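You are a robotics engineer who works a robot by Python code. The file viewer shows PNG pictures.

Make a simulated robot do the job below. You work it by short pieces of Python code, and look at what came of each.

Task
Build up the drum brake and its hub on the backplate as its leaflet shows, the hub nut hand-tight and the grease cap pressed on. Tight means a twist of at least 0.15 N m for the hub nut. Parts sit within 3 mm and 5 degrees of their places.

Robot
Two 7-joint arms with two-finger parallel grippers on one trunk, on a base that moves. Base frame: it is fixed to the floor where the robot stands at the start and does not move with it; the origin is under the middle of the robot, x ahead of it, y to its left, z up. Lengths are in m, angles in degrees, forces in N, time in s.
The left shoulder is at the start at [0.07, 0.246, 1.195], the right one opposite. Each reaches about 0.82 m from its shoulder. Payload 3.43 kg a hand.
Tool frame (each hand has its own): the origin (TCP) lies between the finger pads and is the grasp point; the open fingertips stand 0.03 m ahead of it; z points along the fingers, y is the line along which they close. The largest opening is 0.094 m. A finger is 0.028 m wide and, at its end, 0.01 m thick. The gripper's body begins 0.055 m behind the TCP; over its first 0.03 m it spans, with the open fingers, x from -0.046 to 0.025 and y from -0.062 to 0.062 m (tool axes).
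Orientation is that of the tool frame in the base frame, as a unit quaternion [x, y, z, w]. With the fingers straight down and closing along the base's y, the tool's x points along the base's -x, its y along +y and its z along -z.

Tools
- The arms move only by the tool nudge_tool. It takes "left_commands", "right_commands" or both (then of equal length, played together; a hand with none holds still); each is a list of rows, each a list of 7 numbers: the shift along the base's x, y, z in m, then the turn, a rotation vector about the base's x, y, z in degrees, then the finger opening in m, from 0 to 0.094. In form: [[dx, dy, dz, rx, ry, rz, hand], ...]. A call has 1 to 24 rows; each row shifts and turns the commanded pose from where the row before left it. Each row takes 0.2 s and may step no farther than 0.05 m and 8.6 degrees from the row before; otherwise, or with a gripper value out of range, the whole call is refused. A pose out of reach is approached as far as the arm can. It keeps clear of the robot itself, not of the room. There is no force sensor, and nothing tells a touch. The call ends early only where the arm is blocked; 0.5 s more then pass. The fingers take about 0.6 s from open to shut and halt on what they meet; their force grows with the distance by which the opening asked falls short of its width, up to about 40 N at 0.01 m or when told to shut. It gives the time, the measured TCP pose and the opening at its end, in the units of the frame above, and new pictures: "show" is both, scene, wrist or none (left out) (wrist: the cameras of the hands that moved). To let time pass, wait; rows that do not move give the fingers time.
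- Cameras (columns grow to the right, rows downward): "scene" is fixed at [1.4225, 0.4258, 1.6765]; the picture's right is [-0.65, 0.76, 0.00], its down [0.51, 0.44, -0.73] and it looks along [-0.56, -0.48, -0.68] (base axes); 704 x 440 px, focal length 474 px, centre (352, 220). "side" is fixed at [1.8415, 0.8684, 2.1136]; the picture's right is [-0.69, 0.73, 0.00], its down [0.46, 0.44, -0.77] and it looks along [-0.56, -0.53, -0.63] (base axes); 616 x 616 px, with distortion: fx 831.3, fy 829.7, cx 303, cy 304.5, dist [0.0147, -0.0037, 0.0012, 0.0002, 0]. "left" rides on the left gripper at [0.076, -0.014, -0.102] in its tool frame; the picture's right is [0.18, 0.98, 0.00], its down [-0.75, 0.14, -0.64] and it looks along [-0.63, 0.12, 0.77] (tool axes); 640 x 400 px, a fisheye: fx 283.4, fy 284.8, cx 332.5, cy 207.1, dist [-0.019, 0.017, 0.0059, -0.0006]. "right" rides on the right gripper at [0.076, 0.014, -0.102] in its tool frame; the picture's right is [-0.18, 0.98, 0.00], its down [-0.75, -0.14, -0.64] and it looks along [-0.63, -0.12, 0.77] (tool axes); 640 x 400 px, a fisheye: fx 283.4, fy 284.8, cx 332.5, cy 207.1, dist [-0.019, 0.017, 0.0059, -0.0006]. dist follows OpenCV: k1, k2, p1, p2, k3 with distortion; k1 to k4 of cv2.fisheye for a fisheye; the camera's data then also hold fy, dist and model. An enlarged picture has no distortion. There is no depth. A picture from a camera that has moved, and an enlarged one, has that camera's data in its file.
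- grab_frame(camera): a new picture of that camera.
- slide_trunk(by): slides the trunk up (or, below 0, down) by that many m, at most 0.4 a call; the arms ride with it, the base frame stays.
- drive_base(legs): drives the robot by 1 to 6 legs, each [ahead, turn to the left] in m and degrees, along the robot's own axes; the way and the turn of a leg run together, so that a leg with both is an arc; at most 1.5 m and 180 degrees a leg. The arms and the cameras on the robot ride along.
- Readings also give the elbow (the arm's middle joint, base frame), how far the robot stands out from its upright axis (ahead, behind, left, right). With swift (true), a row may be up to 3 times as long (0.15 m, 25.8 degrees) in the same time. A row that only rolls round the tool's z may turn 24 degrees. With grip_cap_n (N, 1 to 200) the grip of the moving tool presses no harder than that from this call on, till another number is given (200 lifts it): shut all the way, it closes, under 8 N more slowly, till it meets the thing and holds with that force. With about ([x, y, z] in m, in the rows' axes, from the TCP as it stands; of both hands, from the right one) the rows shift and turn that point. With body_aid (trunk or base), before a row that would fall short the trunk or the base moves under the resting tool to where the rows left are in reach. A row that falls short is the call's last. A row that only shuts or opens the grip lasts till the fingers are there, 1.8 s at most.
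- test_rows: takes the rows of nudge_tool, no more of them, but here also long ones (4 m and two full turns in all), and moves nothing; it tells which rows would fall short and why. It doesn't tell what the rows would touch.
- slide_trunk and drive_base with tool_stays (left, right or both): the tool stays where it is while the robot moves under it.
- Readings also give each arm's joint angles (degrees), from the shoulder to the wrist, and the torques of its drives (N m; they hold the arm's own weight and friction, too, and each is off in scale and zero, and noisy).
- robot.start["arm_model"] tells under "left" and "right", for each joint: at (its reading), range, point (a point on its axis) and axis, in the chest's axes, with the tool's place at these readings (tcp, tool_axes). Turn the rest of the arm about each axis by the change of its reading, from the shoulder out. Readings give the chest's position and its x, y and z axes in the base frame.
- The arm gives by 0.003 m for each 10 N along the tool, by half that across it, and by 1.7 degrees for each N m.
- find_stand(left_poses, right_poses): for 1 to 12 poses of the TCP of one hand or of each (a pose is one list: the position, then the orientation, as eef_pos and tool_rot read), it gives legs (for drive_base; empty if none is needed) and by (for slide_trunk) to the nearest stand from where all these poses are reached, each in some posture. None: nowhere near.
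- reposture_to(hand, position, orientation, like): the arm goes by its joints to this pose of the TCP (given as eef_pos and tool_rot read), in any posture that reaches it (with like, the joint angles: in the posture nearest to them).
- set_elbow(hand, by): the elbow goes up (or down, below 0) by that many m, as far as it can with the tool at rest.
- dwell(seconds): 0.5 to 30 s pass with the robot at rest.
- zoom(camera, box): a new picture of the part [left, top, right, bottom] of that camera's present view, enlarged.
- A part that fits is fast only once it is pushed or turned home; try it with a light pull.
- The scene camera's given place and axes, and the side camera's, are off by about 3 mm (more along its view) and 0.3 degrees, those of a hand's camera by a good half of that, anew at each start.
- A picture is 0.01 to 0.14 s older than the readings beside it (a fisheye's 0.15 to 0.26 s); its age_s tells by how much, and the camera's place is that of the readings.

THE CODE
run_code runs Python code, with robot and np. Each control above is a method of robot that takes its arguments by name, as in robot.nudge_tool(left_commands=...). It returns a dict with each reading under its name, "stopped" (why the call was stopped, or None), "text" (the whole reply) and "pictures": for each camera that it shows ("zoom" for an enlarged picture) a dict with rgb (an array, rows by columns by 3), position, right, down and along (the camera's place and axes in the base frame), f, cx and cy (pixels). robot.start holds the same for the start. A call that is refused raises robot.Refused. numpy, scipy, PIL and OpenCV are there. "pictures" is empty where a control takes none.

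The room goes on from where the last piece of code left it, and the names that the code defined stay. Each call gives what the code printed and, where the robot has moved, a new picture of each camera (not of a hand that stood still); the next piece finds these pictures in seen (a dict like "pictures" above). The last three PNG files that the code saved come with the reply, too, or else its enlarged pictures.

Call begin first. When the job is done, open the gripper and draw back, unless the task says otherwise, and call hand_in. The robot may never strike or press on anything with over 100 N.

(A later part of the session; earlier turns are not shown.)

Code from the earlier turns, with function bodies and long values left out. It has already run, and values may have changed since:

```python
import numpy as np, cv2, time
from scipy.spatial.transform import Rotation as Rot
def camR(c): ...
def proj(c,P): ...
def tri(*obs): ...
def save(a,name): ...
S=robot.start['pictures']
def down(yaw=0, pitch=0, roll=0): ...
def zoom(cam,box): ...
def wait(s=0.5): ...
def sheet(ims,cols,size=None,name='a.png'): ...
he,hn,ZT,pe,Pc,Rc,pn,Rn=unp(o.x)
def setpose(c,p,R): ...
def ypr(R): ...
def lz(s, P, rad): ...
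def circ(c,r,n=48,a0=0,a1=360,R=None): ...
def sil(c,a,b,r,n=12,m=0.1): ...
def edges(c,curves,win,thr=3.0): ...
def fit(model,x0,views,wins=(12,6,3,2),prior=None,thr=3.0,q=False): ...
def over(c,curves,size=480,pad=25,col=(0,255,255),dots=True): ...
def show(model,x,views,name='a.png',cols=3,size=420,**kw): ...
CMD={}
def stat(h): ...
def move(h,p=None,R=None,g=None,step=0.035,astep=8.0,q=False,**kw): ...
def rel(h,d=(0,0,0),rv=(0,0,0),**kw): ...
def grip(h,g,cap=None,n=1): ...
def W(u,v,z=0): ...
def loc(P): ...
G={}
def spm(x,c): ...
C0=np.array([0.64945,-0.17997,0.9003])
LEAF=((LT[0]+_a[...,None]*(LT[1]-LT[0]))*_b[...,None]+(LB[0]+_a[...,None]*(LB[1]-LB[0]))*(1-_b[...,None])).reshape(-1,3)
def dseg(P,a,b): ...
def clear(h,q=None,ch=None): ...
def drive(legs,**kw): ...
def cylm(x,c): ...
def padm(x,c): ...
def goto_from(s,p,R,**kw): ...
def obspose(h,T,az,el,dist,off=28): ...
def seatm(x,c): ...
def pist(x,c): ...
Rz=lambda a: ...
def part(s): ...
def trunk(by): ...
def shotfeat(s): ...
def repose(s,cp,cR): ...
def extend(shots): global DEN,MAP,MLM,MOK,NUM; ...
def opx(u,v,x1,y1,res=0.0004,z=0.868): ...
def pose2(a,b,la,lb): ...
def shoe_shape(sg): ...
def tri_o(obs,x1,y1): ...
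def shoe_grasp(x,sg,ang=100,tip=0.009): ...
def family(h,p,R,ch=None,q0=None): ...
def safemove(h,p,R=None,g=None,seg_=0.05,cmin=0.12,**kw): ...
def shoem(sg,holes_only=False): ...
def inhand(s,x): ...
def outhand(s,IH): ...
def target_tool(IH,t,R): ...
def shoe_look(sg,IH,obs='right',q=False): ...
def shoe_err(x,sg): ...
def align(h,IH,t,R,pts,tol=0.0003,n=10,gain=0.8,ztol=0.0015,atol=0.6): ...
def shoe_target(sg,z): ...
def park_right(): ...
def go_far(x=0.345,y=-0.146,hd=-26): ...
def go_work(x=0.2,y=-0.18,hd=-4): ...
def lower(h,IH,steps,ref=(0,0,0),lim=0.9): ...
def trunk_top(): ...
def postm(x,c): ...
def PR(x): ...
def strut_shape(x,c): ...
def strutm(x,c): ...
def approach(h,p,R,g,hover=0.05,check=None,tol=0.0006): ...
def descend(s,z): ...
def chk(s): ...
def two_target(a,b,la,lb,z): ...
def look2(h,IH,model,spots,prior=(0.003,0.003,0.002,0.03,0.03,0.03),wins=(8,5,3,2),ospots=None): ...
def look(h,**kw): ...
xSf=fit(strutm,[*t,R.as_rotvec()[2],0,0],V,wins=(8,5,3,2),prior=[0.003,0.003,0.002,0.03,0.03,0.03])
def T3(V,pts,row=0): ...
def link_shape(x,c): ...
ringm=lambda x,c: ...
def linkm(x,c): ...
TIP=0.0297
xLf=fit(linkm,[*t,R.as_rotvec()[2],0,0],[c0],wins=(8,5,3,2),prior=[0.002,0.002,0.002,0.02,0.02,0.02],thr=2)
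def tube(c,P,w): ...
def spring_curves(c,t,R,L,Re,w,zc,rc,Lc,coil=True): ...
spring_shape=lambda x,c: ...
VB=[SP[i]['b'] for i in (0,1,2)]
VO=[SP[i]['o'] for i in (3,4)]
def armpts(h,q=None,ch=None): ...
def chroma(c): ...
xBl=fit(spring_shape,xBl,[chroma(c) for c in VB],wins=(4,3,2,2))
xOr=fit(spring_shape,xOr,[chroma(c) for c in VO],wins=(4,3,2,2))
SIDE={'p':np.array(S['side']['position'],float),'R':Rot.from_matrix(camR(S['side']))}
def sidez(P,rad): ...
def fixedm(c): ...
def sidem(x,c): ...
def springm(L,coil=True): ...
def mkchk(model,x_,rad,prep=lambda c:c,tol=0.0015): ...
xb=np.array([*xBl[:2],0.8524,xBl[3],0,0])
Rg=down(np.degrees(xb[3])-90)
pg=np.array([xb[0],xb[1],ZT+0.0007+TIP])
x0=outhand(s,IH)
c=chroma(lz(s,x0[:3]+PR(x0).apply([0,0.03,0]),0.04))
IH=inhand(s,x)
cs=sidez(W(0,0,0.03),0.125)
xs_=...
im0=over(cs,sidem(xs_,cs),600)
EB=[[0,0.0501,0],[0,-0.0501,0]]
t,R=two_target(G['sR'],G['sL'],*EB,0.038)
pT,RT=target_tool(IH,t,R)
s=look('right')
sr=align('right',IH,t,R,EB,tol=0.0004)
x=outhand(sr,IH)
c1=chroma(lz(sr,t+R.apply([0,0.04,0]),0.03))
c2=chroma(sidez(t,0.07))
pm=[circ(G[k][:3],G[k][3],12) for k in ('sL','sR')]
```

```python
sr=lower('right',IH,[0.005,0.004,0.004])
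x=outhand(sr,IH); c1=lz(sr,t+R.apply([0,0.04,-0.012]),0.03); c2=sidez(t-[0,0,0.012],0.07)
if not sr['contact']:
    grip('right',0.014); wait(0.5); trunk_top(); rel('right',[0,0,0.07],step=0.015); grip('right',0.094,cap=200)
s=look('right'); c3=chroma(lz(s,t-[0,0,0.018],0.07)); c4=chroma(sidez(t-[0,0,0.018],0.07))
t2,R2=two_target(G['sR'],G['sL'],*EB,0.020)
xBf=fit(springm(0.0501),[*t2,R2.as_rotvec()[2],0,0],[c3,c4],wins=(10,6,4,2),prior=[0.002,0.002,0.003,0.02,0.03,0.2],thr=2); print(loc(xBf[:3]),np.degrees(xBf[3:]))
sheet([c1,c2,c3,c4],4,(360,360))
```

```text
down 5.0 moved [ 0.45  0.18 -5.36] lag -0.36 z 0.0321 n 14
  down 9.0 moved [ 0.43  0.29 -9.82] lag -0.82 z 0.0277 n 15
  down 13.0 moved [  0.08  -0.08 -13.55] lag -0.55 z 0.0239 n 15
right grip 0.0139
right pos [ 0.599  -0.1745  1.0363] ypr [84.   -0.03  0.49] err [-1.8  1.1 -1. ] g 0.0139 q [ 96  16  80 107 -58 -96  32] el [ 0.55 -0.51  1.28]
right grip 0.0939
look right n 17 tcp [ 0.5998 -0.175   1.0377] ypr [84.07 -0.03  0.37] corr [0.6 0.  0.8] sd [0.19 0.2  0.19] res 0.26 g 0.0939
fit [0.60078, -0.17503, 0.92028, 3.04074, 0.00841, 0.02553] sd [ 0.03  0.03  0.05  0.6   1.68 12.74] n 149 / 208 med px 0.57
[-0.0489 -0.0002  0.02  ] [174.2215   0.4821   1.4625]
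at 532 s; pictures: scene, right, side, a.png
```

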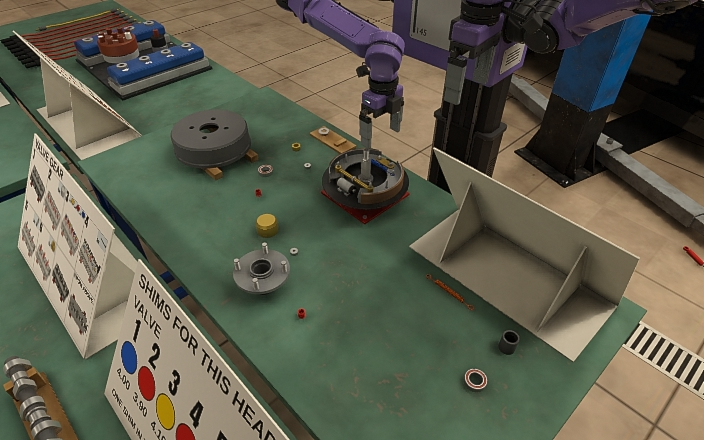

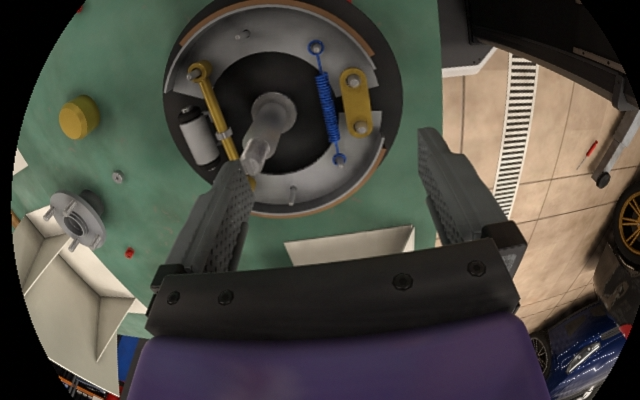

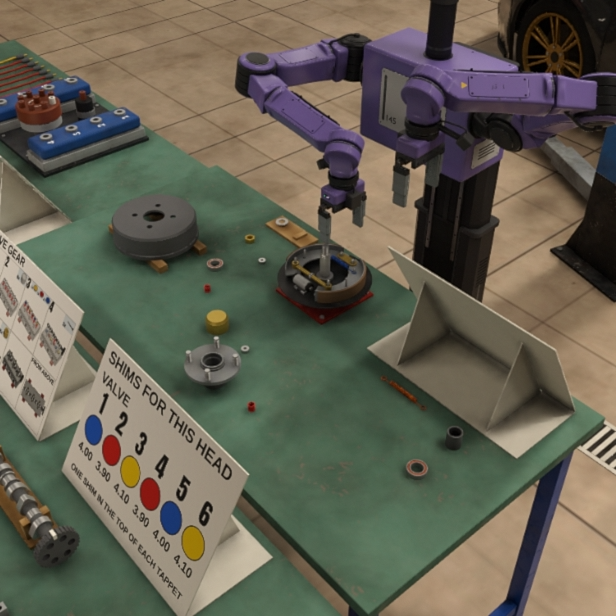

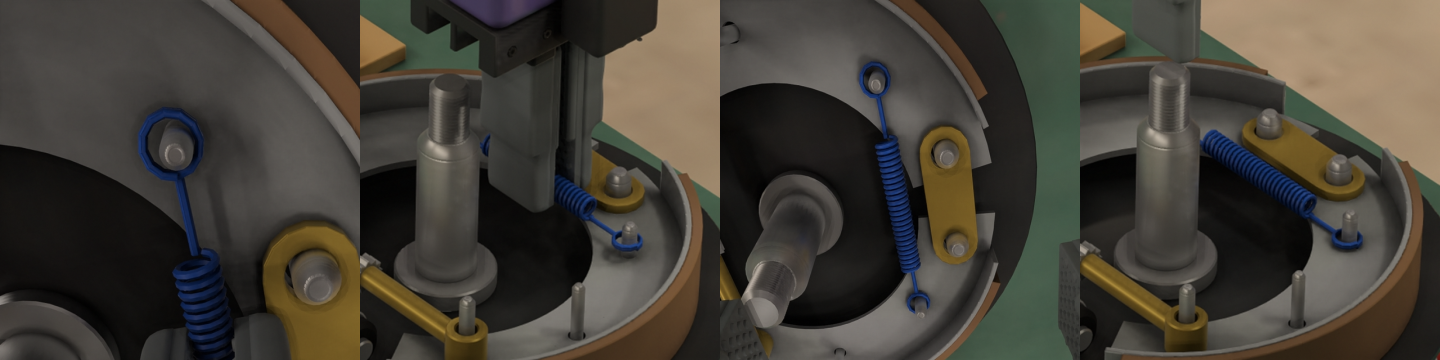

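```python
def armclear(h):
    p,R,P,AX=armpts(h); return np.round([dseg(LEAF,P[1],P[3]),min(dseg(LEAF,P[3],P[5]),dseg(LEAF,P[4],P[5])),dseg(LEAF,P[5],p)],3)
move('right',[0.60,-0.25,1.10]); move('right',[0.64,-0.44,1.16],down(80,0))
drive([[0.13,0],[0,48]]); stat('right'); stat('left')
xo=np.array([*xOr[:2],0.8524,xOr[3],0,0]); Rg=down(np.degrees(xo[3])+90,0,0); pg=np.array([xo[0],xo[1],ZT+0.0007+TIP])
family('right',pg,Rg)
move('right',[0.85,-0.02,1.08],down(100,0),g=0.026); print(armclear('right'))
move('right',[0.83,0.15,0.99],Rg); print(armclear('right'))
```

```text
right pos [ 0.6005 -0.2518  1.1013] ypr [84.    0.14  0.49] err [ 0.5 -1.8  1.3] g 0.0939 q [ 102   32   84  117  -48 -103   28] el [ 0.52 -0.57  1.31]
right pos [ 0.6444 -0.441   1.16  ] ypr [80.1   0.24  0.1 ] err [ 4.4 -1.  -0. ] g 0.0939 q [ 109   62   84  115  -37 -118   11] el [ 0.41 -0.68  1.31]
drive None [0.3451, -0.1904, 45.3] chest [0.344, -0.1898, 1.2553]
right pos [ 0.8205 -0.0367  1.16  ] ypr [128.82   0.15  -0.05] err [0.1 1.3 0.4] g 0.0939 q [ 109   61   84  115  -37 -118   11] el [ 0.85 -0.37  1.31]
left pos [0.4521 0.3047 1.2686] ypr [-40.39   0.07   0.15] err [0.1 0.1 0.2] g 0.0937 q [ 157   54   45  109  -16 -114   -7] el [0.12 0.25 1.42]
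  m 0 [  41.   -2.  147.   60. -119. -120.   32.] [ 0.69 -0.15  1.06] [0.171 0.075 0.099]
  m 13 [  46.    4.  134.   60. -107. -116.   36.] [ 0.72 -0.16  1.07] [0.18  0.085 0.099]
  m 15 [  47.    5.  132.   60. -106. -114.   36.] [ 0.73 -0.16  1.07] [0.182 0.087 0.099]
  m 36 [ 62.  13. 103.  60. -86. -99.  38.] [ 0.77 -0.16  1.13] [0.193 0.098 0.099]
  m 37 [ 70.  14.  90.  60. -78. -91.  37.] [ 0.78 -0.15  1.16] [0.197 0.098 0.099]
  m 36 [ 78.  13.  75.  60. -68. -82.  35.] [ 0.78 -0.14  1.19] [0.2   0.096 0.099]
  m 32 [ 87.   9.  59.  60. -56. -72.  30.] [ 0.78 -0.13  1.22] [0.202 0.094 0.099]
  m 13 [102. -10.  19.  60.  -9. -52.   7.] [ 0.72 -0.07  1.29] [0.196 0.077 0.099]
right pos [ 0.8527 -0.0197  1.0776] ypr [100.14   0.07  -0.09] err [ 2.7  0.3 -2.4] g 0.0261 q [ 103   59   78  110  -52 -104   28] el [ 0.85 -0.36  1.29]
[0.367 0.23  0.174]
right pos [0.8306 0.1519 0.9901] ypr [83.84 -0.16 -0.01] err [0.6 1.9 0.1] g 0.0261 q [ 89  23  77  72 -59 -92  38] el [ 0.82 -0.18  1.25]
[0.27  0.146 0.132]
at 543 s; pictures: scene, right, left, side
```

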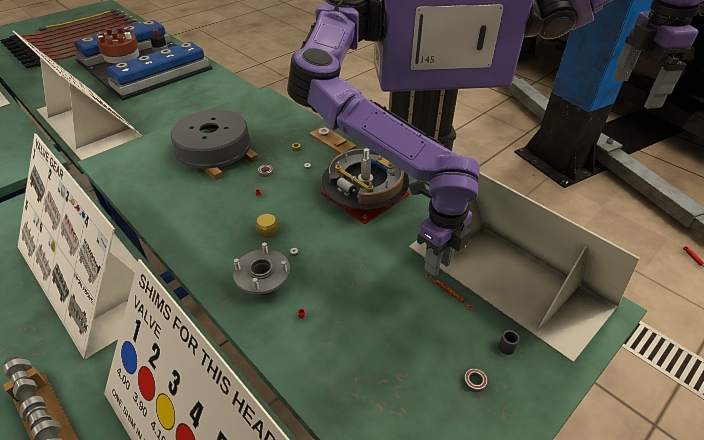

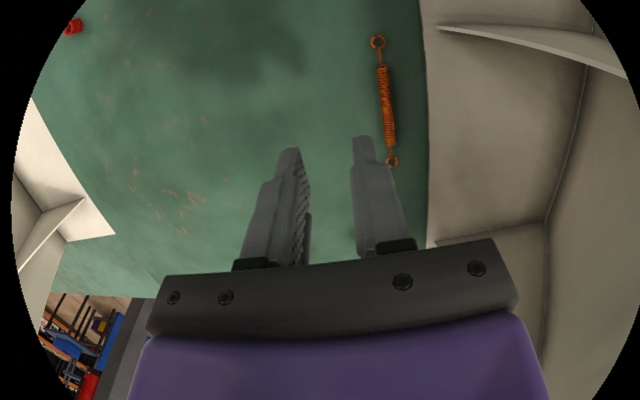

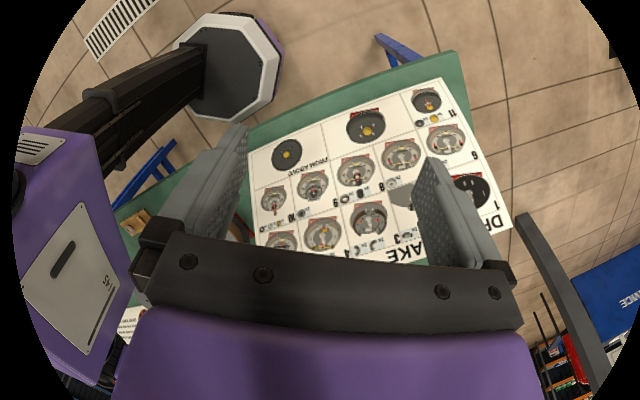

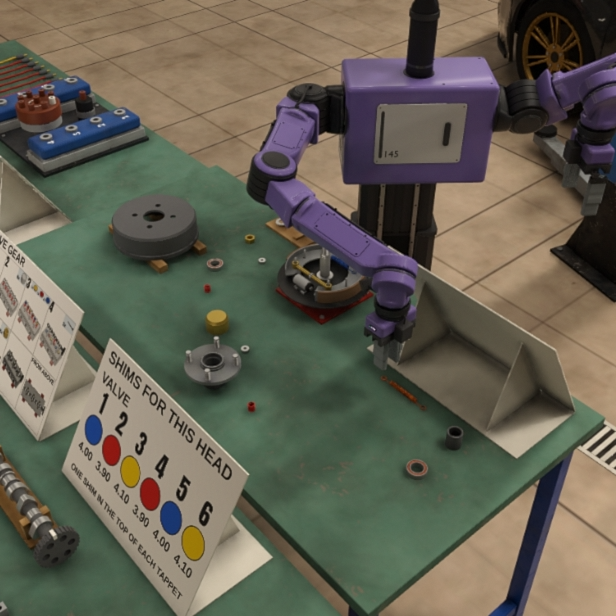

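```python
move('right',[0.80,0.168,0.94],Rg,step=0.02); print(armclear('right'))
s=approach('right',pg,Rg,0.024,hover=0.04,check=mkchk(springm(0.05835),xo,0.08,chroma)); print(armclear('right'))
s=descend(s,pg[2]); print((pg-s['p'])*1000); IH=inhand(s,xo)
grip('right',0.014); grip('right',0.0,cap=15)
trunk_top()
s=look('right'); x0=outhand(s,IH); c=chroma(lz(s,x0[:3]+PR(x0).apply([0,-0.035,0]),0.04))
x=fit(springm(0.05835),x0,[c],wins=(10,6,4,2),prior=[0.002,0.002,0.0001,0.003,0.002,0.002],thr=2); print((x-x0)*1000); IH=inhand(s,x); print(IH[0])
move('right',[0.83,0.15,0.98],step=0.02); move('right',[0.85,-0.02,1.08]); move('right',[0.82,-0.08,1.15],down(125,0))
save(cv2.resize(c['rgb'],(400,400)),'a.png')
```

```text
right pos [0.8015 0.1696 0.9403] ypr [83.84 -0.16 -0.01] err [1.5 1.6 0.3] g 0.0261 q [ 84  17  76  67 -64 -87  38] el [ 0.81 -0.15  1.23]
[0.234 0.102 0.101]
right pos [0.7873 0.1715 0.9203] ypr [83.68 -0.16 -0.01] err [ 0.4  0.3 -0.4] g 0.024 q [ 83  15  74  67 -65 -84  39] el [ 0.8  -0.15  1.22]
look right n 34 tcp [0.7871 0.1722 0.9209] ypr [83.75 -0.17 -0.12] corr [0.2 1.  0.6] sd [0.08 0.14 0.11] res 0.26 g 0.024
  part shift [ 0.16  0.02  0.14  0.47 -0.34 -0.17]
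  edge share 0.96
  servo n 22 err mm [-0.55 -1.32 -0.3 ] deg [0.17 0.09 0.16]
  servo n 21 err mm [ 0.21  0.76 -1.21] deg [-0.21 -0.24 -0.36]
  servo n 22 err mm [-0.64  0.01  0.95] deg [0.19 0.09 0.19]
  servo n 22 err mm [-0.58 -0.33  0.05] deg [0.17 0.1  0.15]
  part shift [ 0.08  0.07  0.21  2.13 -0.27 -0.13]
  edge share 0.92
[0.216 0.09  0.09 ]
[-0.2932 -0.1061 -0.6533]
right grip 0.0143
right grip 0.0092
look right n 19 tcp [0.7864 0.1713 0.901 ] ypr [83.73  0.13  0.23] corr [0.9 0.5 0.6] sd [0.1  0.15 0.14] res 0.32 g 0.0092
fit [0.78589, 0.17088, 0.87195, -0.10239, 0.00668, 0.00517] sd [0.04 0.03 0.1  0.84 1.94 2.  ] n 37 / 104 med px 0.64
[-0.0822 -0.4515 -0.0252  3.8578  0.1928 -0.0054]
[0.0005 0.0004 0.029 ]
right pos [0.8291 0.1485 0.9811] ypr [83.84  0.14  0.33] err [-0.9 -1.5  1.1] g 0.0092 q [ 89  24  76  73 -60 -91  37] el [ 0.83 -0.18  1.25]
right pos [ 0.8506 -0.0236  1.0789] ypr [83.68  0.31  0.34] err [ 0.6 -3.6 -1.1] g 0.0092 q [ 104   60   76  111  -52 -103   44] el [ 0.85 -0.36  1.29]
right pos [ 0.8191 -0.0802  1.1479] ypr [125.33   0.06  -0.36] err [-0.9 -0.2 -2.1] g 0.0092 q [ 110   71   82  123  -39 -118   12] el [ 0.84 -0.42  1.3 ]
at 562 s; pictures: scene, right, side, a.png
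```

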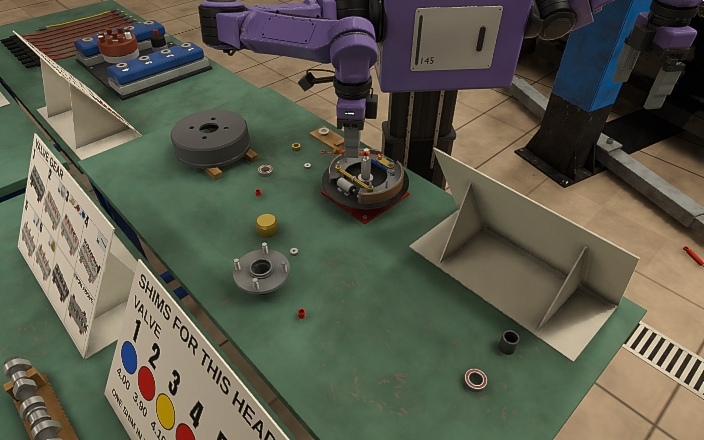

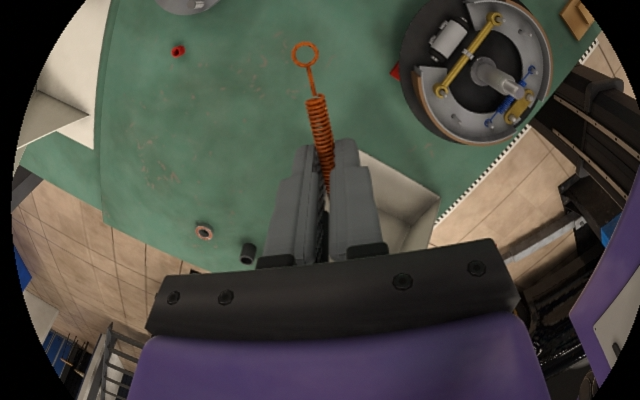

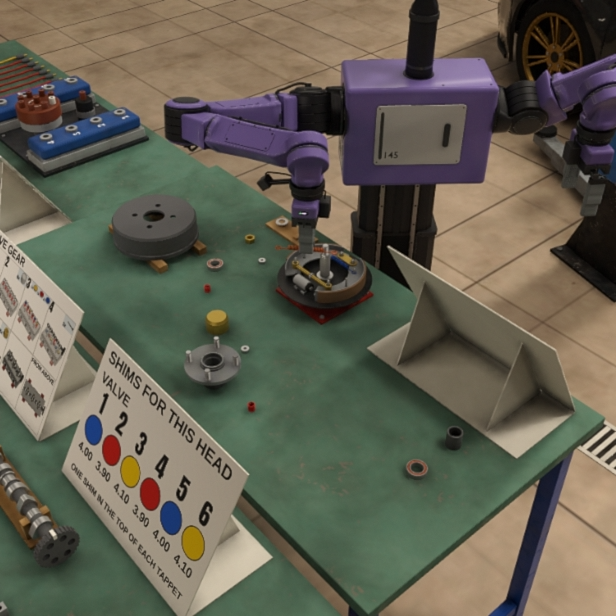

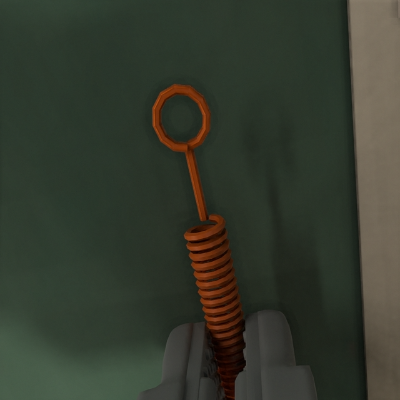

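```python
drive([[0,-48],[-0.11,0]]); stat('right')
EO=[[0,0.05835,0],[0,-0.05835,0]]
t,R=two_target(G['lL'],G['lR'],*EO,0.0535); pT,RT=target_tool(IH,t,R); print(pT,ypr(RT))
move('right',[0.70,-0.32,1.10],RT); move('right',[pT[0]+0.01,pT[1],1.06],RT); s=look('right'); goto_from(s,pT+[0,0,0.03],RT,step=0.012); s=look('right'); goto_from(s,pT+[0,0,0.006],RT,step=0.012)
sr=align('right',IH,t,R,EO,tol=0.0005)
x=outhand(sr,IH); c1=chroma(lz(sr,t+R.apply([0,-0.05,0]),0.025)); c2=chroma(sidez(t,0.075))
pm=[circ(G[k][:3],G[k][3],12) for k in ('lL','lR')]
sheet([over(c2,springm(0.05835)(x,c2)+pm,600),over(c1,springm(0.05835)(x,c1)[2:4]+pm[1:],600,pad=100)],2,(560,560))
```

```text
drive None [0.2354, -0.1845, -2.7] chest [0.2359, -0.1852, 1.2577]
right pos [ 0.6355 -0.467   1.1475] ypr [76.93  0.02 -0.16] err [ 0.6  0.6 -0.1] g 0.0092 q [ 110   71   82  123  -39 -118   13] el [ 0.39 -0.7   1.3 ]
[ 0.6921 -0.1837  0.9828] [83.64 -0.22 -0.11]
right pos [ 0.6988 -0.321   1.102 ] ypr [83.68  0.01 -0.16] err [-1.2 -1.   2. ] g 0.0092 q [ 102   39   82  106  -48 -106   13] el [ 0.52 -0.61  1.31]
right pos [ 0.7018 -0.1862  1.0587] ypr [83.68 -0.07 -0.25] err [-0.3 -2.5 -1.3] g 0.0092 q [ 98  15  81  92 -52 -99  20] el [ 0.57 -0.5   1.29]
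look right n 41 tcp [ 0.7017 -0.1865  1.0597] ypr [83.74 -0.07 -0.2 ] corr [ 0.  -0.5  0.7] sd [0.14 0.14 0.1 ] res 0.29 g 0.0092
right pos [ 0.69  -0.183  1.014] ypr [83.68 -0.07 -0.25] err [-2.1  0.7  1.2] g 0.0092 q [ 93  15  79  93 -59 -96  20] el [ 0.58 -0.49  1.27]
look right n 38 tcp [ 0.6905 -0.1828  1.0141] ypr [83.74 -0.06 -0.21] corr [ 0.3  0.7 -0.6] sd [0.1  0.13 0.1 ] res 0.26 g 0.0092
right pos [ 0.6925 -0.1811  0.9872] ypr [83.84 -0.42  0.22] err [ 0.4  2.6 -1.6] g 0.0092 q [ 90  13  77  91 -62 -93  19] el [ 0.58 -0.49  1.25]
  align n 31 max 1.84 [-0.67 -1.68 -4.77] [ 0.18 -0.28 -0.1 ]
  align n 32 max 0.75 [-0.41  0.55 -1.  ] [ 0.18 -0.29 -0.08]
  align n 32 max 0.51 [ 0.22 -0.39 -0.81] [ 0.18 -0.27 -0.09]
  align n 32 max 0.53 [ 0.24 -0.4  -0.86] [ 0.18 -0.27 -0.1 ]
  align n 32 max 0.50 [ 0.28 -0.3  -0.81] [ 0.17 -0.26 -0.1 ]
at 577 s; pictures: scene, right, left, side, a.png
```

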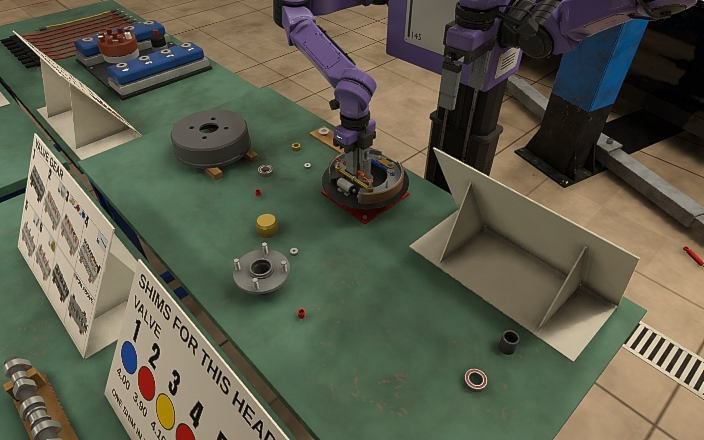

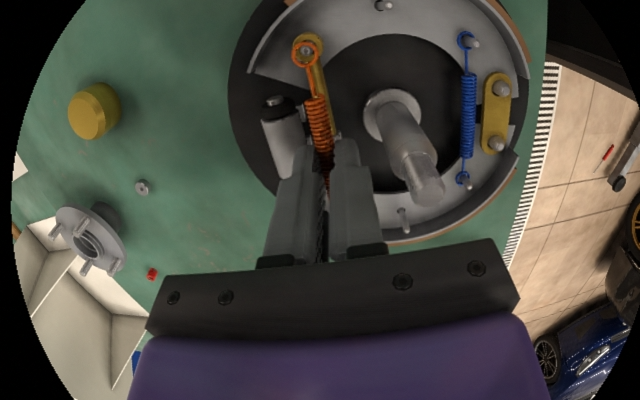

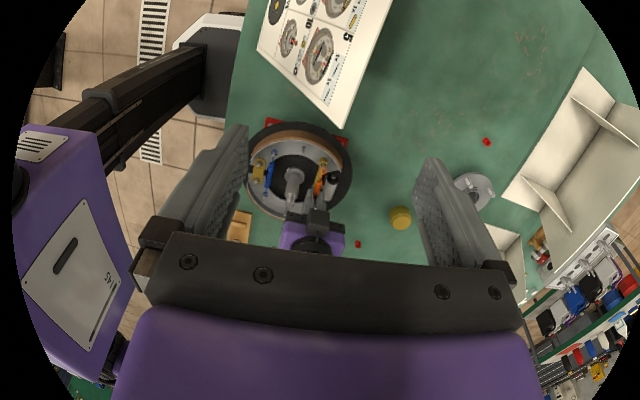

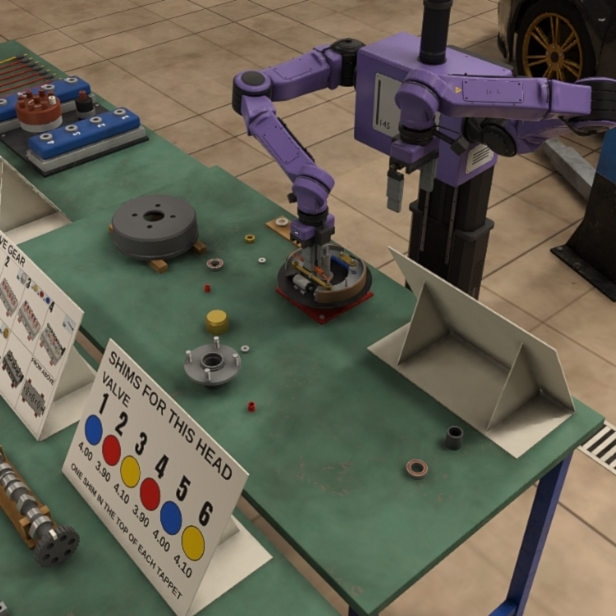

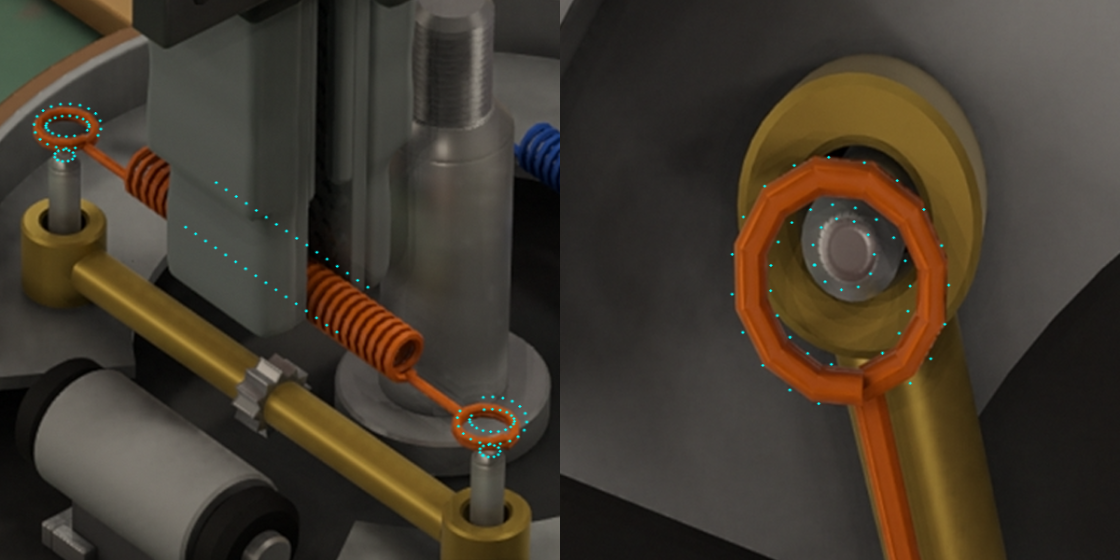

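```python
x0=x.copy(); m=springm(0.05835,False)
x=fit(m,x0,[c1,c2],wins=(10,6,4,2),prior=[0.002,0.002,0.002,0.03,0.03,0.005],thr=2); print((x-x0)*1000); IH=inhand(sr,x)
im=over(c2,m(x,c2)+pm,500)
sr=align('right',IH,t,R,EO,tol=0.0005,atol=0.8)
x=outhand(sr,IH); e=np.array([t+R.apply(P)-x[:3]-PR(x).apply(P) for P in EO]); print(e*1000)
if np.abs(e[:,:2]).max()<0.0008:
    sr=lower('right',IH,[0.006,0.004,0.004])
c2=sidez(t-[0,0,0.012],0.075)
sheet([im,cv2.resize(c2['rgb'],(500,500))],2)
```

```text
fit [0.69212, -0.18419, 0.95379, -0.1129, -0.00519, -0.00031] sd [0.03 0.02 0.04 0.55 0.81 4.36] n 92 / 144 med px 0.53
[  0.72    -0.2355  -0.8219 -10.7627  -2.2617  -4.8403]
  align n 32 max 0.95 [-0.43 -0.1   0.04] [0.3  0.03 0.51]
  align n 30 max 0.71 [0.06 0.45 0.15] [0.32 0.01 0.53]
  align n 32 max 0.31 [-0.12  0.27  0.32] [ 0.32 -0.    0.03]
[[-0.1493  0.2694  0.6469]
 [-0.0946  0.2618 -0.0087]]
  down 6.0 moved [-0.54 -0.6  -6.01] lag -0.01 z 0.0471 n 27
  down 10.0 moved [-0.29 -0.26 -9.72] lag 0.28 z 0.0434 n 26
  down 14.0 moved [ -0.09   0.01 -13.95] lag 0.05 z 0.0391 n 23
at 584 s; pictures: scene, right, left, side, a.png
```

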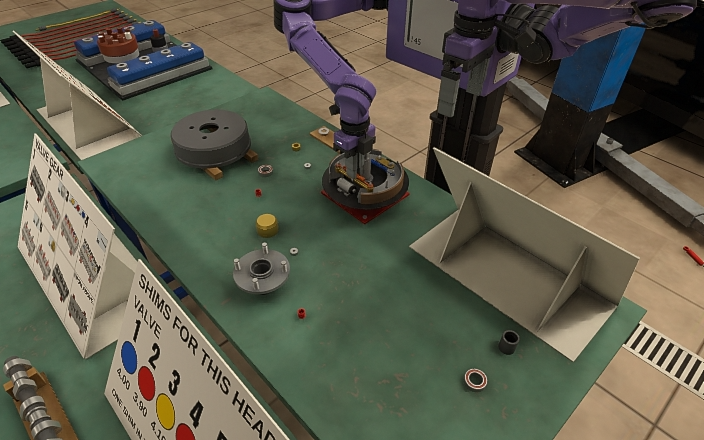

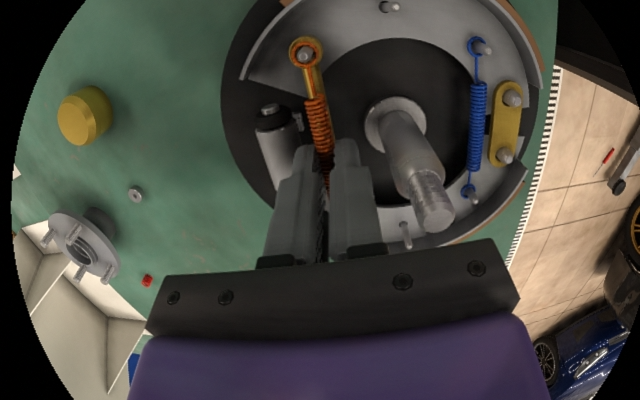

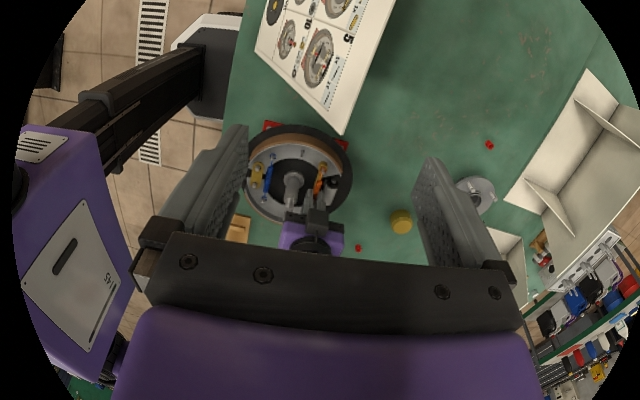

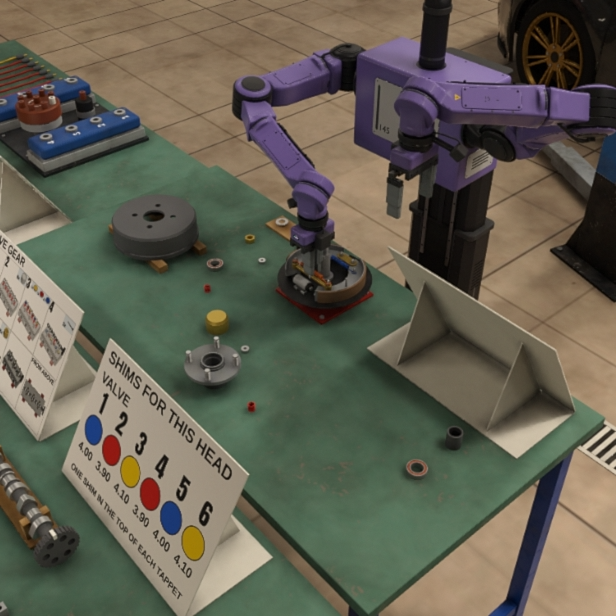

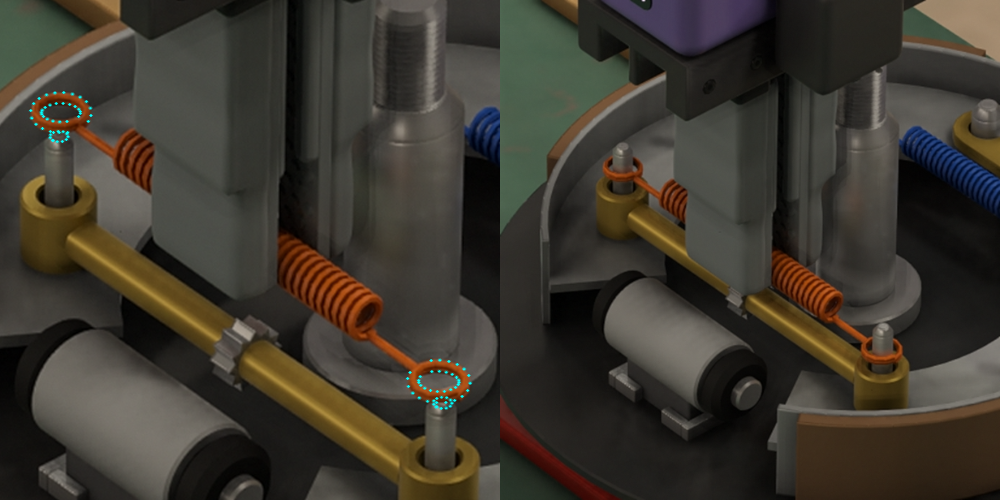

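```python
sr=lower('right',IH,[0.0035])
grip('right',0.014); wait(0.5); trunk_top(); rel('right',[0,0,0.07],step=0.015); grip('right',0.094,cap=200)
t2,R2=two_target(G['lL'],G['lR'],*EO,0.0347)
s=look('right'); c3=chroma(lz(s,t2,0.075)); c4=chroma(sidez(t2,0.075))
xOf=fit(springm(0.05835),[*t2,R2.as_rotvec()[2],0,0],[c3,c4],wins=(10,6,4,2),prior=[0.002,0.002,0.003,0.02,0.03,0.2],thr=2); print(loc(xOf[:3]),np.degrees(xOf[3:]))
sheet([c3,c4],2,(420,420),'b.png')
SM=[]; TG=dict(red=[0.842,-0.398,0.858],ret=[0.668,-0.385,0.854],brg=[0.765,-0.458,0.856],nut=[0.624,-0.478,0.856])
move('right',[0.68,-0.33,1.05])
for p,R in [([0.66,-0.44,0.98],down(84,8)),([0.70,-0.42,0.99],down(10,8)),([0.77,-0.42,1.0],down(50,8)),([0.73,-0.42,1.0],down(150,5))]:
    move('right',p,R); s=look('right'); s['f']={k:lz(s,np.array(P),0.03) for k,P in TG.items()}; SM.append(s)
sheet([s['f'][k] for k in TG for s in SM],4,(260,260))
```

```text
down 3.5 moved [ 0.04  0.02 -3.09] lag 0.41 z 0.0359 n 21
right grip 0.0138
right pos [ 0.6906 -0.1854  1.0562] ypr [84.16 -0.33  0.15] err [-0.7 -1.6 -0.8] g 0.0138 q [ 98  15  80  94 -53 -98  20] el [ 0.57 -0.5   1.29]
right grip 0.0939
look right n 27 tcp [ 0.6903 -0.185   1.057 ] ypr [84.22 -0.41  0.16] corr [-0.5  0.2  0.5] sd [0.16 0.16 0.12] res 0.29 g 0.0939
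fit [0.6915, -0.1849, 0.93615, -0.10283, 0.00307, 0.01842] sd [0.02 0.03 0.04 0.43 1.   8.79] n 181 / 208 med px 0.52
[ 0.0423 -0.0005  0.0359] [-5.8916  0.1757  1.0552]
right pos [ 0.6787 -0.3284  1.047 ] ypr [84.25 -0.25  0.07] err [-1.3  1.6 -3. ] g 0.0939 q [ 97  42  78 112 -58 -98  12] el [ 0.52 -0.62  1.29]
right pos [ 0.6587 -0.4396  0.9825] ypr [84.07  7.88  0.  ] err [-1.3  0.4  2.5] g 0.0939 q [ 89  66  76 118 -69 -84 -11] el [ 0.42 -0.7   1.25]
look right n 41 tcp [ 0.6595 -0.4403  0.9791] ypr [83.83  7.9  -0.07] corr [-0.2 -0.6  0.2] sd [0.07 0.1  0.06] res 0.35 g 0.0939
right pos [ 0.7032 -0.4187  0.9918] ypr [10.24  8.05 -0.03] err [3.2 1.3 1.8] g 0.0939 q [ 98  56  70 114 -74 -82  70] el [ 0.46 -0.67  1.26]
look right n 48 tcp [ 0.7022 -0.4193  0.9923] ypr [10.12  7.94  0.1 ] corr [-0.7 -0.7 -0.1] sd [0.08 0.07 0.05] res 0.26 g 0.0939
right pos [ 0.7697 -0.4202  0.9986] ypr [50.45  8.05  0.14] err [-0.3 -0.2 -1.4] g 0.0939 q [ 93  49  76  95 -64 -83  17] el [ 0.49 -0.64  1.25]
look right n 32 tcp [ 0.7701 -0.4201  0.998 ] ypr [50.24  8.18 -0.03] corr [ 0.4 -0.1 -0.7] sd [0.09 0.13 0.08] res 0.26 g 0.0939
right pos [ 0.728  -0.4198  1.0006] ypr [150.07   5.01  -0.09] err [-2.   0.2  0.6] g 0.0939 q [  84   50   87   98  -58 -101  -73] el [ 0.49 -0.65  1.23]
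look right n 63 tcp [ 0.7296 -0.4205  1.0011] ypr [149.86   4.91  -0.01] corr [ 0.9 -0.1 -0. ] sd [0.08 0.08 0.05] res 0.39 g 0.0939
at 604 s; pictures: scene, right, left, side, b.png, a.png
```

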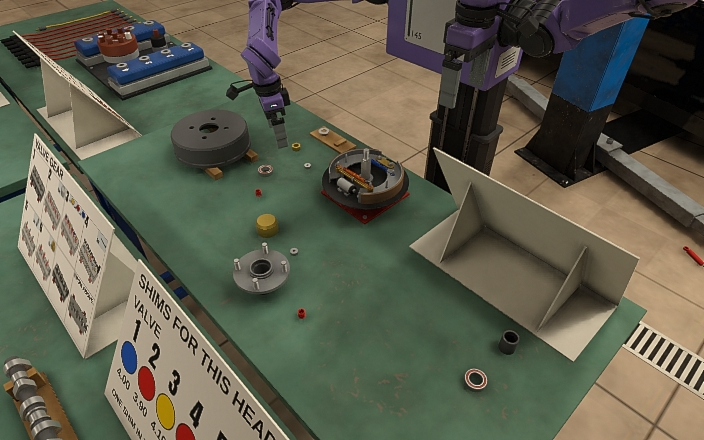

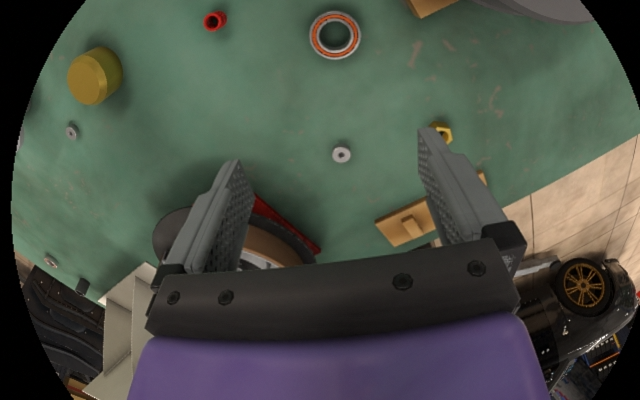

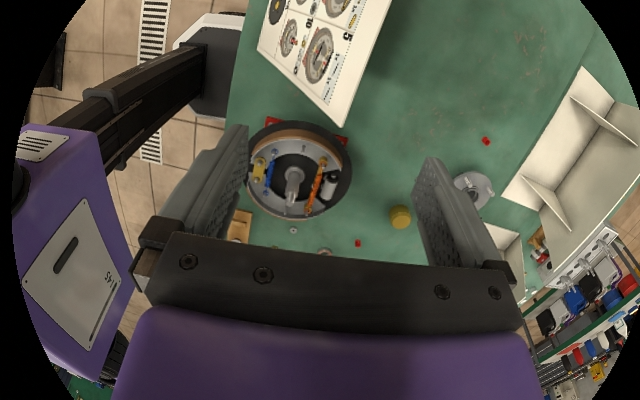

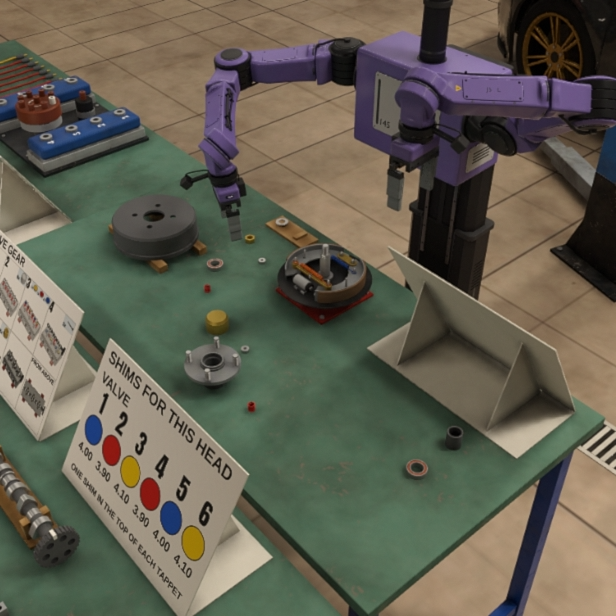

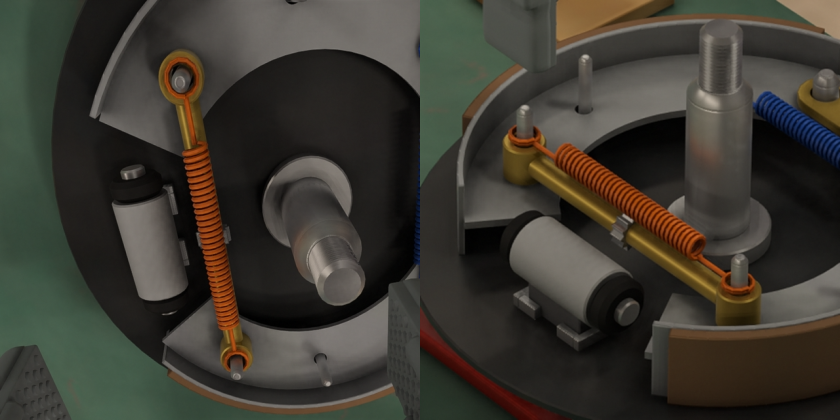

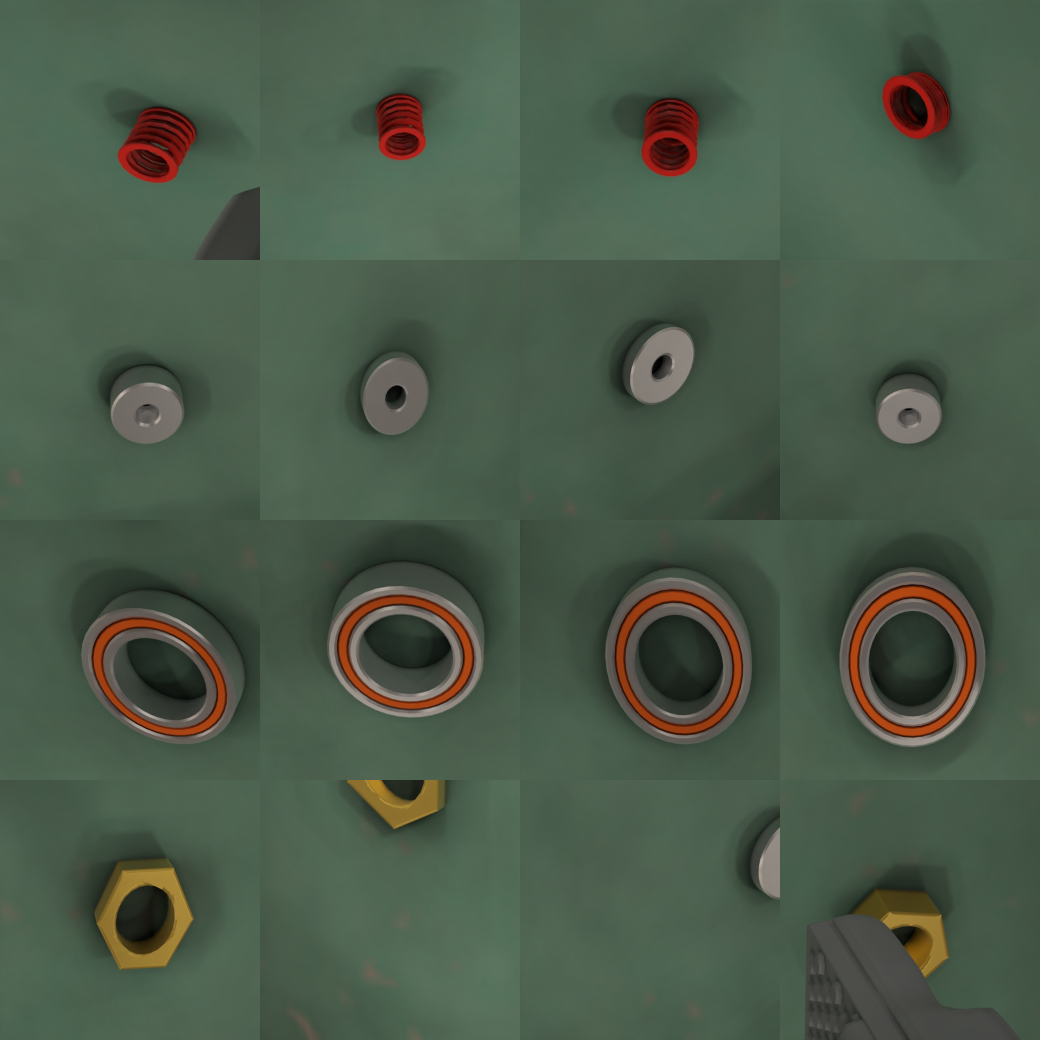

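```python
k=640/260
def T4(key,row,pts): 
    V=[s['f'][key] for s in SM]; return V,tri(*[(c,((u-260*i)*k,(v-260*row)*k)) for i,(c,(u,v)) in enumerate(zip(V,pts))])
Vr,(pr,e)=T4('red',0,[(148,162),(402,143),(670,153),(909,105)]); print(pr,e)
Vt,(pt_,e)=T4('ret',1,[(147,414),(396,397),(662,366),(909,417)]); print(pt_,e)
Vb,(pb,e)=T4('brg',2,[(160,677),(405,652),(679,662),(912,661)]); print(pb,e)
xR1=fit(ringm,[*pr,0.0048,0.0068],Vr,wins=(8,5,3,2))
xT1=fit(ringm,[*pt_,0.0028,0.009],Vt,wins=(8,5,3,2))
brgm=lambda x,c:[circ(x[:3],x[3],36),circ(x[:3],x[4],36)]
xB1=fit(brgm,[*pb,0.0148,0.0172],[chroma(dict(c)) for c in Vb],wins=(10,6,3,2))
sheet([over(c,ringm(xR1,c)+[circ([*xR1[:2],ZT],xR1[4],24)],300) for c in Vr]+[over(c,ringm(xT1,c)+[circ([*xT1[:2],ZT],xT1[4],24)],300) for c in Vt]+[over(c,brgm(xB1,c)+[circ(xB1[:3],0.012,36),circ(xB1[:3],0.020,36)],300) for c in Vb],4)
```

```text
[ 0.8397 -0.3943  0.8655] [0.0001 0.0002 0.0004 0.0006]
[ 0.6646 -0.3816  0.8591] [0.0001 0.0003 0.0001 0.0001]
[ 0.7602 -0.4546  0.861 ] [0.0003 0.0002 0.0007 0.0004]
fit [0.83934, -0.39435, 0.86631, 0.00543, 0.00763] sd [0.01 0.01 0.02 0.01 0.01] n 258 / 264 med px 0.53
fit [0.66472, -0.38159, 0.85906, 0.00297, 0.0095] sd [0.01 0.01 0.02 0.01 0.01] n 259 / 264 med px 0.52
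fit [0.76001, -0.45413, 0.86285, 0.01516, 0.01787] sd [0.01 0.01 0.02 0.01 0.01] n 288 / 288 med px 0.47
at 604 s; pictures: a.png
```

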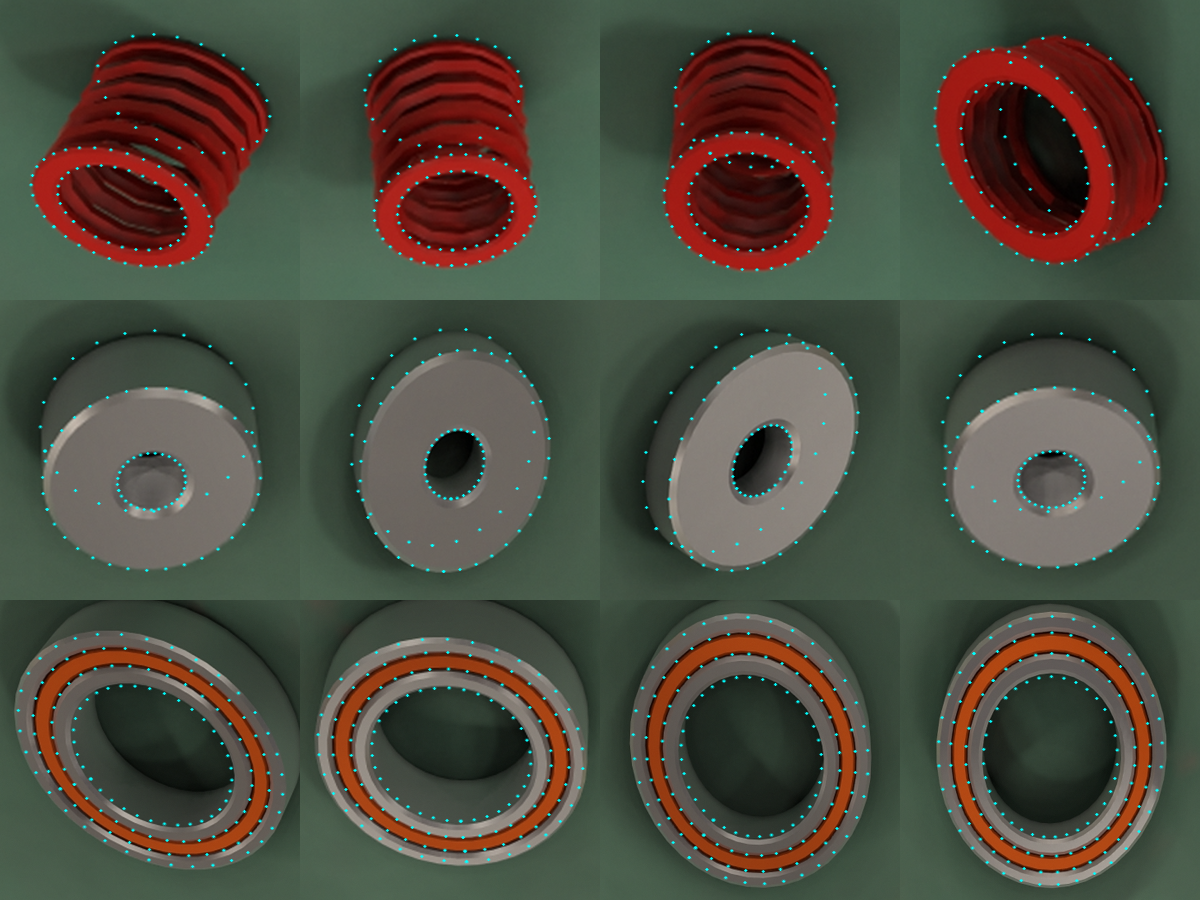

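```python
def roundm(ri,ro): return lambda x,c:[circ(x[:3],ri,30,R=PR(x)),circ(x[:3],ro,36,R=PR(x))]
def pick_round(h,x_,model,yaw,depth,g0,w,cap,xoff=0.0,prep=lambda c:c,rad=0.03,hover=0.05,refit=True):
    # x_: top centre; depth: how far the fingertips go below the top
    x_=np.r_[x_[:3],0,0,0]; Rg=down(yaw); pg=x_[:3]-Rg.apply([xoff,0,0])+[0,0,TIP-depth]
    s=approach(h,pg,Rg,g0,hover=hover,check=mkchk(model,x_,rad,prep))
    s=descend(s,pg[2]); print('  grasp err',((pg-s['p'])*1000).round(2)); IH=inhand(s,x_)
    grip(h,w+0.005); grip(h,0.0,cap=cap); trunk_top()
    s=look(h); IH=(IH[0]*[1,0,1],IH[1]); x0=outhand(s,IH); c=prep(lz(s,x0[:3],rad))
    x=fit(model,x0,[c],wins=(10,6,4,2),prior=[0.001,0.001,0.0001,0.001,0.005,0.005],thr=2); print('  in-hand shift',((x-x0)*1000).round(2)); IH=inhand(s,x)
    return IH,over(c,model(x,c),400,pad=80)
def carry(h,IH,t,yaw,zsafe=1.06,up=0.006):
    Rp=down(yaw)*IH[1]; z=Rp.apply([0,0,1]); Rp=Rot.from_rotvec(np.cross(z,[0,0,1]))*Rp
    pT,RT=target_tool(IH,t,Rp); p0=CMD[h][0]; zs_=max(zsafe,pT[2]+0.03)
    if p0[2]<zs_-0.005: move(h,[p0[0],p0[1],zs_],step=0.025,q=True)
    move(h,[pT[0],pT[1],zs_],RT,step=0.03); s=look(h)
    if zs_-pT[2]>0.05: goto_from(s,pT+[0,0,0.03],RT,step=0.015,q=True); s=look(h,q=True)
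    goto_from(s,pT+[0,0,up],RT,step=0.01,q=True); return Rp
REDM=roundm(0.00543,0.00763)
move('right',[0.82,-0.40,0.97],down(100,0))
IH,im0=pick_round('right',xR1,REDM,84,0.008,0.032,0.0152,12,xoff=0.004)
t=np.r_[G['hR'][:2],C0[2]+0.047+0.016]
Rp=carry('right',IH,t,84)
sr=align('right',IH,t,Rp,[[0,0,-0.016]],tol=0.0004,atol=1.0)
x=outhand(sr,IH); c2=sidez(t-[0,0,0.012],0.035)
sheet([im0,over(c2,REDM(x,c2)+[circ(G['hR'][:3],0.0013,12),circ(x[:3]-[0,0,0.016],0.0076,24)],400,pad=80)],2)
```

```text
right pos [ 0.8199 -0.3995  0.9694] ypr [99.82 -0.09 -0.07] err [-0.1  0.5 -0.6] g 0.0939 q [ 84  33  82  73 -64 -93 -34] el [ 0.54 -0.58  1.23]
right pos [ 0.838  -0.3876  0.9359] ypr [84.    0.16  0.01] err [-1.8  2.8 -2.1] g 0.032 q [ 82  26  79  63 -64 -88 -24] el [ 0.56 -0.55  1.22]
look right n 29 tcp [ 0.8387 -0.3901  0.9365] ypr [84.    0.17  0.02] corr [ 0.6 -1.2 -0.1] sd [0.07 0.09 0.05] res 0.39 g 0.032
  part shift [-0.02 -0.06  0.19 -0.65  0.16 -0.03]
  edge share 0.97
  servo n 24 err mm [-0.92 -0.6  -1.5 ] deg [ 0.25  0.19 -0.06]
  servo n 24 err mm [-1.05  0.43 -0.17] deg [-0.14 -0.14 -0.05]
  servo n 24 err mm [ 0.18  0.27 -0.01] deg [-0.14 -0.15 -0.09]
  part shift [  0.02  -0.03  -0.11 -29.63  -0.11   0.05]
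  edge share 1.00
  grasp err [-0.12 -0.04 -0.1 ]
right grip 0.0201
right grip 0.0148
look right n 24 tcp [ 0.8394 -0.3901  0.9082] ypr [84.06  0.09  0.18] corr [-0.8  0.1  0.5] sd [0.07 0.08 0.05] res 0.46 g 0.0147
fit [0.83899, -0.39409, 0.8864, -0.00022, 0.00577, 0.00063] sd [0.02 0.06 0.09 1.   3.28 3.91] n 57 / 66 med px 0.43
  in-hand shift [ 0.09  0.02  0.04 -0.    6.23  0.28]
right pos [ 0.6404 -0.248   1.0586] ypr [84.   -0.25  0.07] err [-1.6  1.7 -1.4] g 0.0147 q [101  30  78 113 -55 -96  24] el [ 0.55 -0.57  1.3 ]
look right n 31 tcp [ 0.6405 -0.2479  1.0595] ypr [83.99 -0.32  0.07] corr [-0.8  0.7  0.4] sd [0.13 0.13 0.12] res 0.23 g 0.0147
  align n 25 max 1.33 [ 0.79  1.07 -7.85] [0.08 0.03 0.03]
  align n 24 max 0.28 [-0.07  0.28 -1.42] [0.09 0.04 0.02]
at 625 s; pictures: scene, right, side, a.png
```

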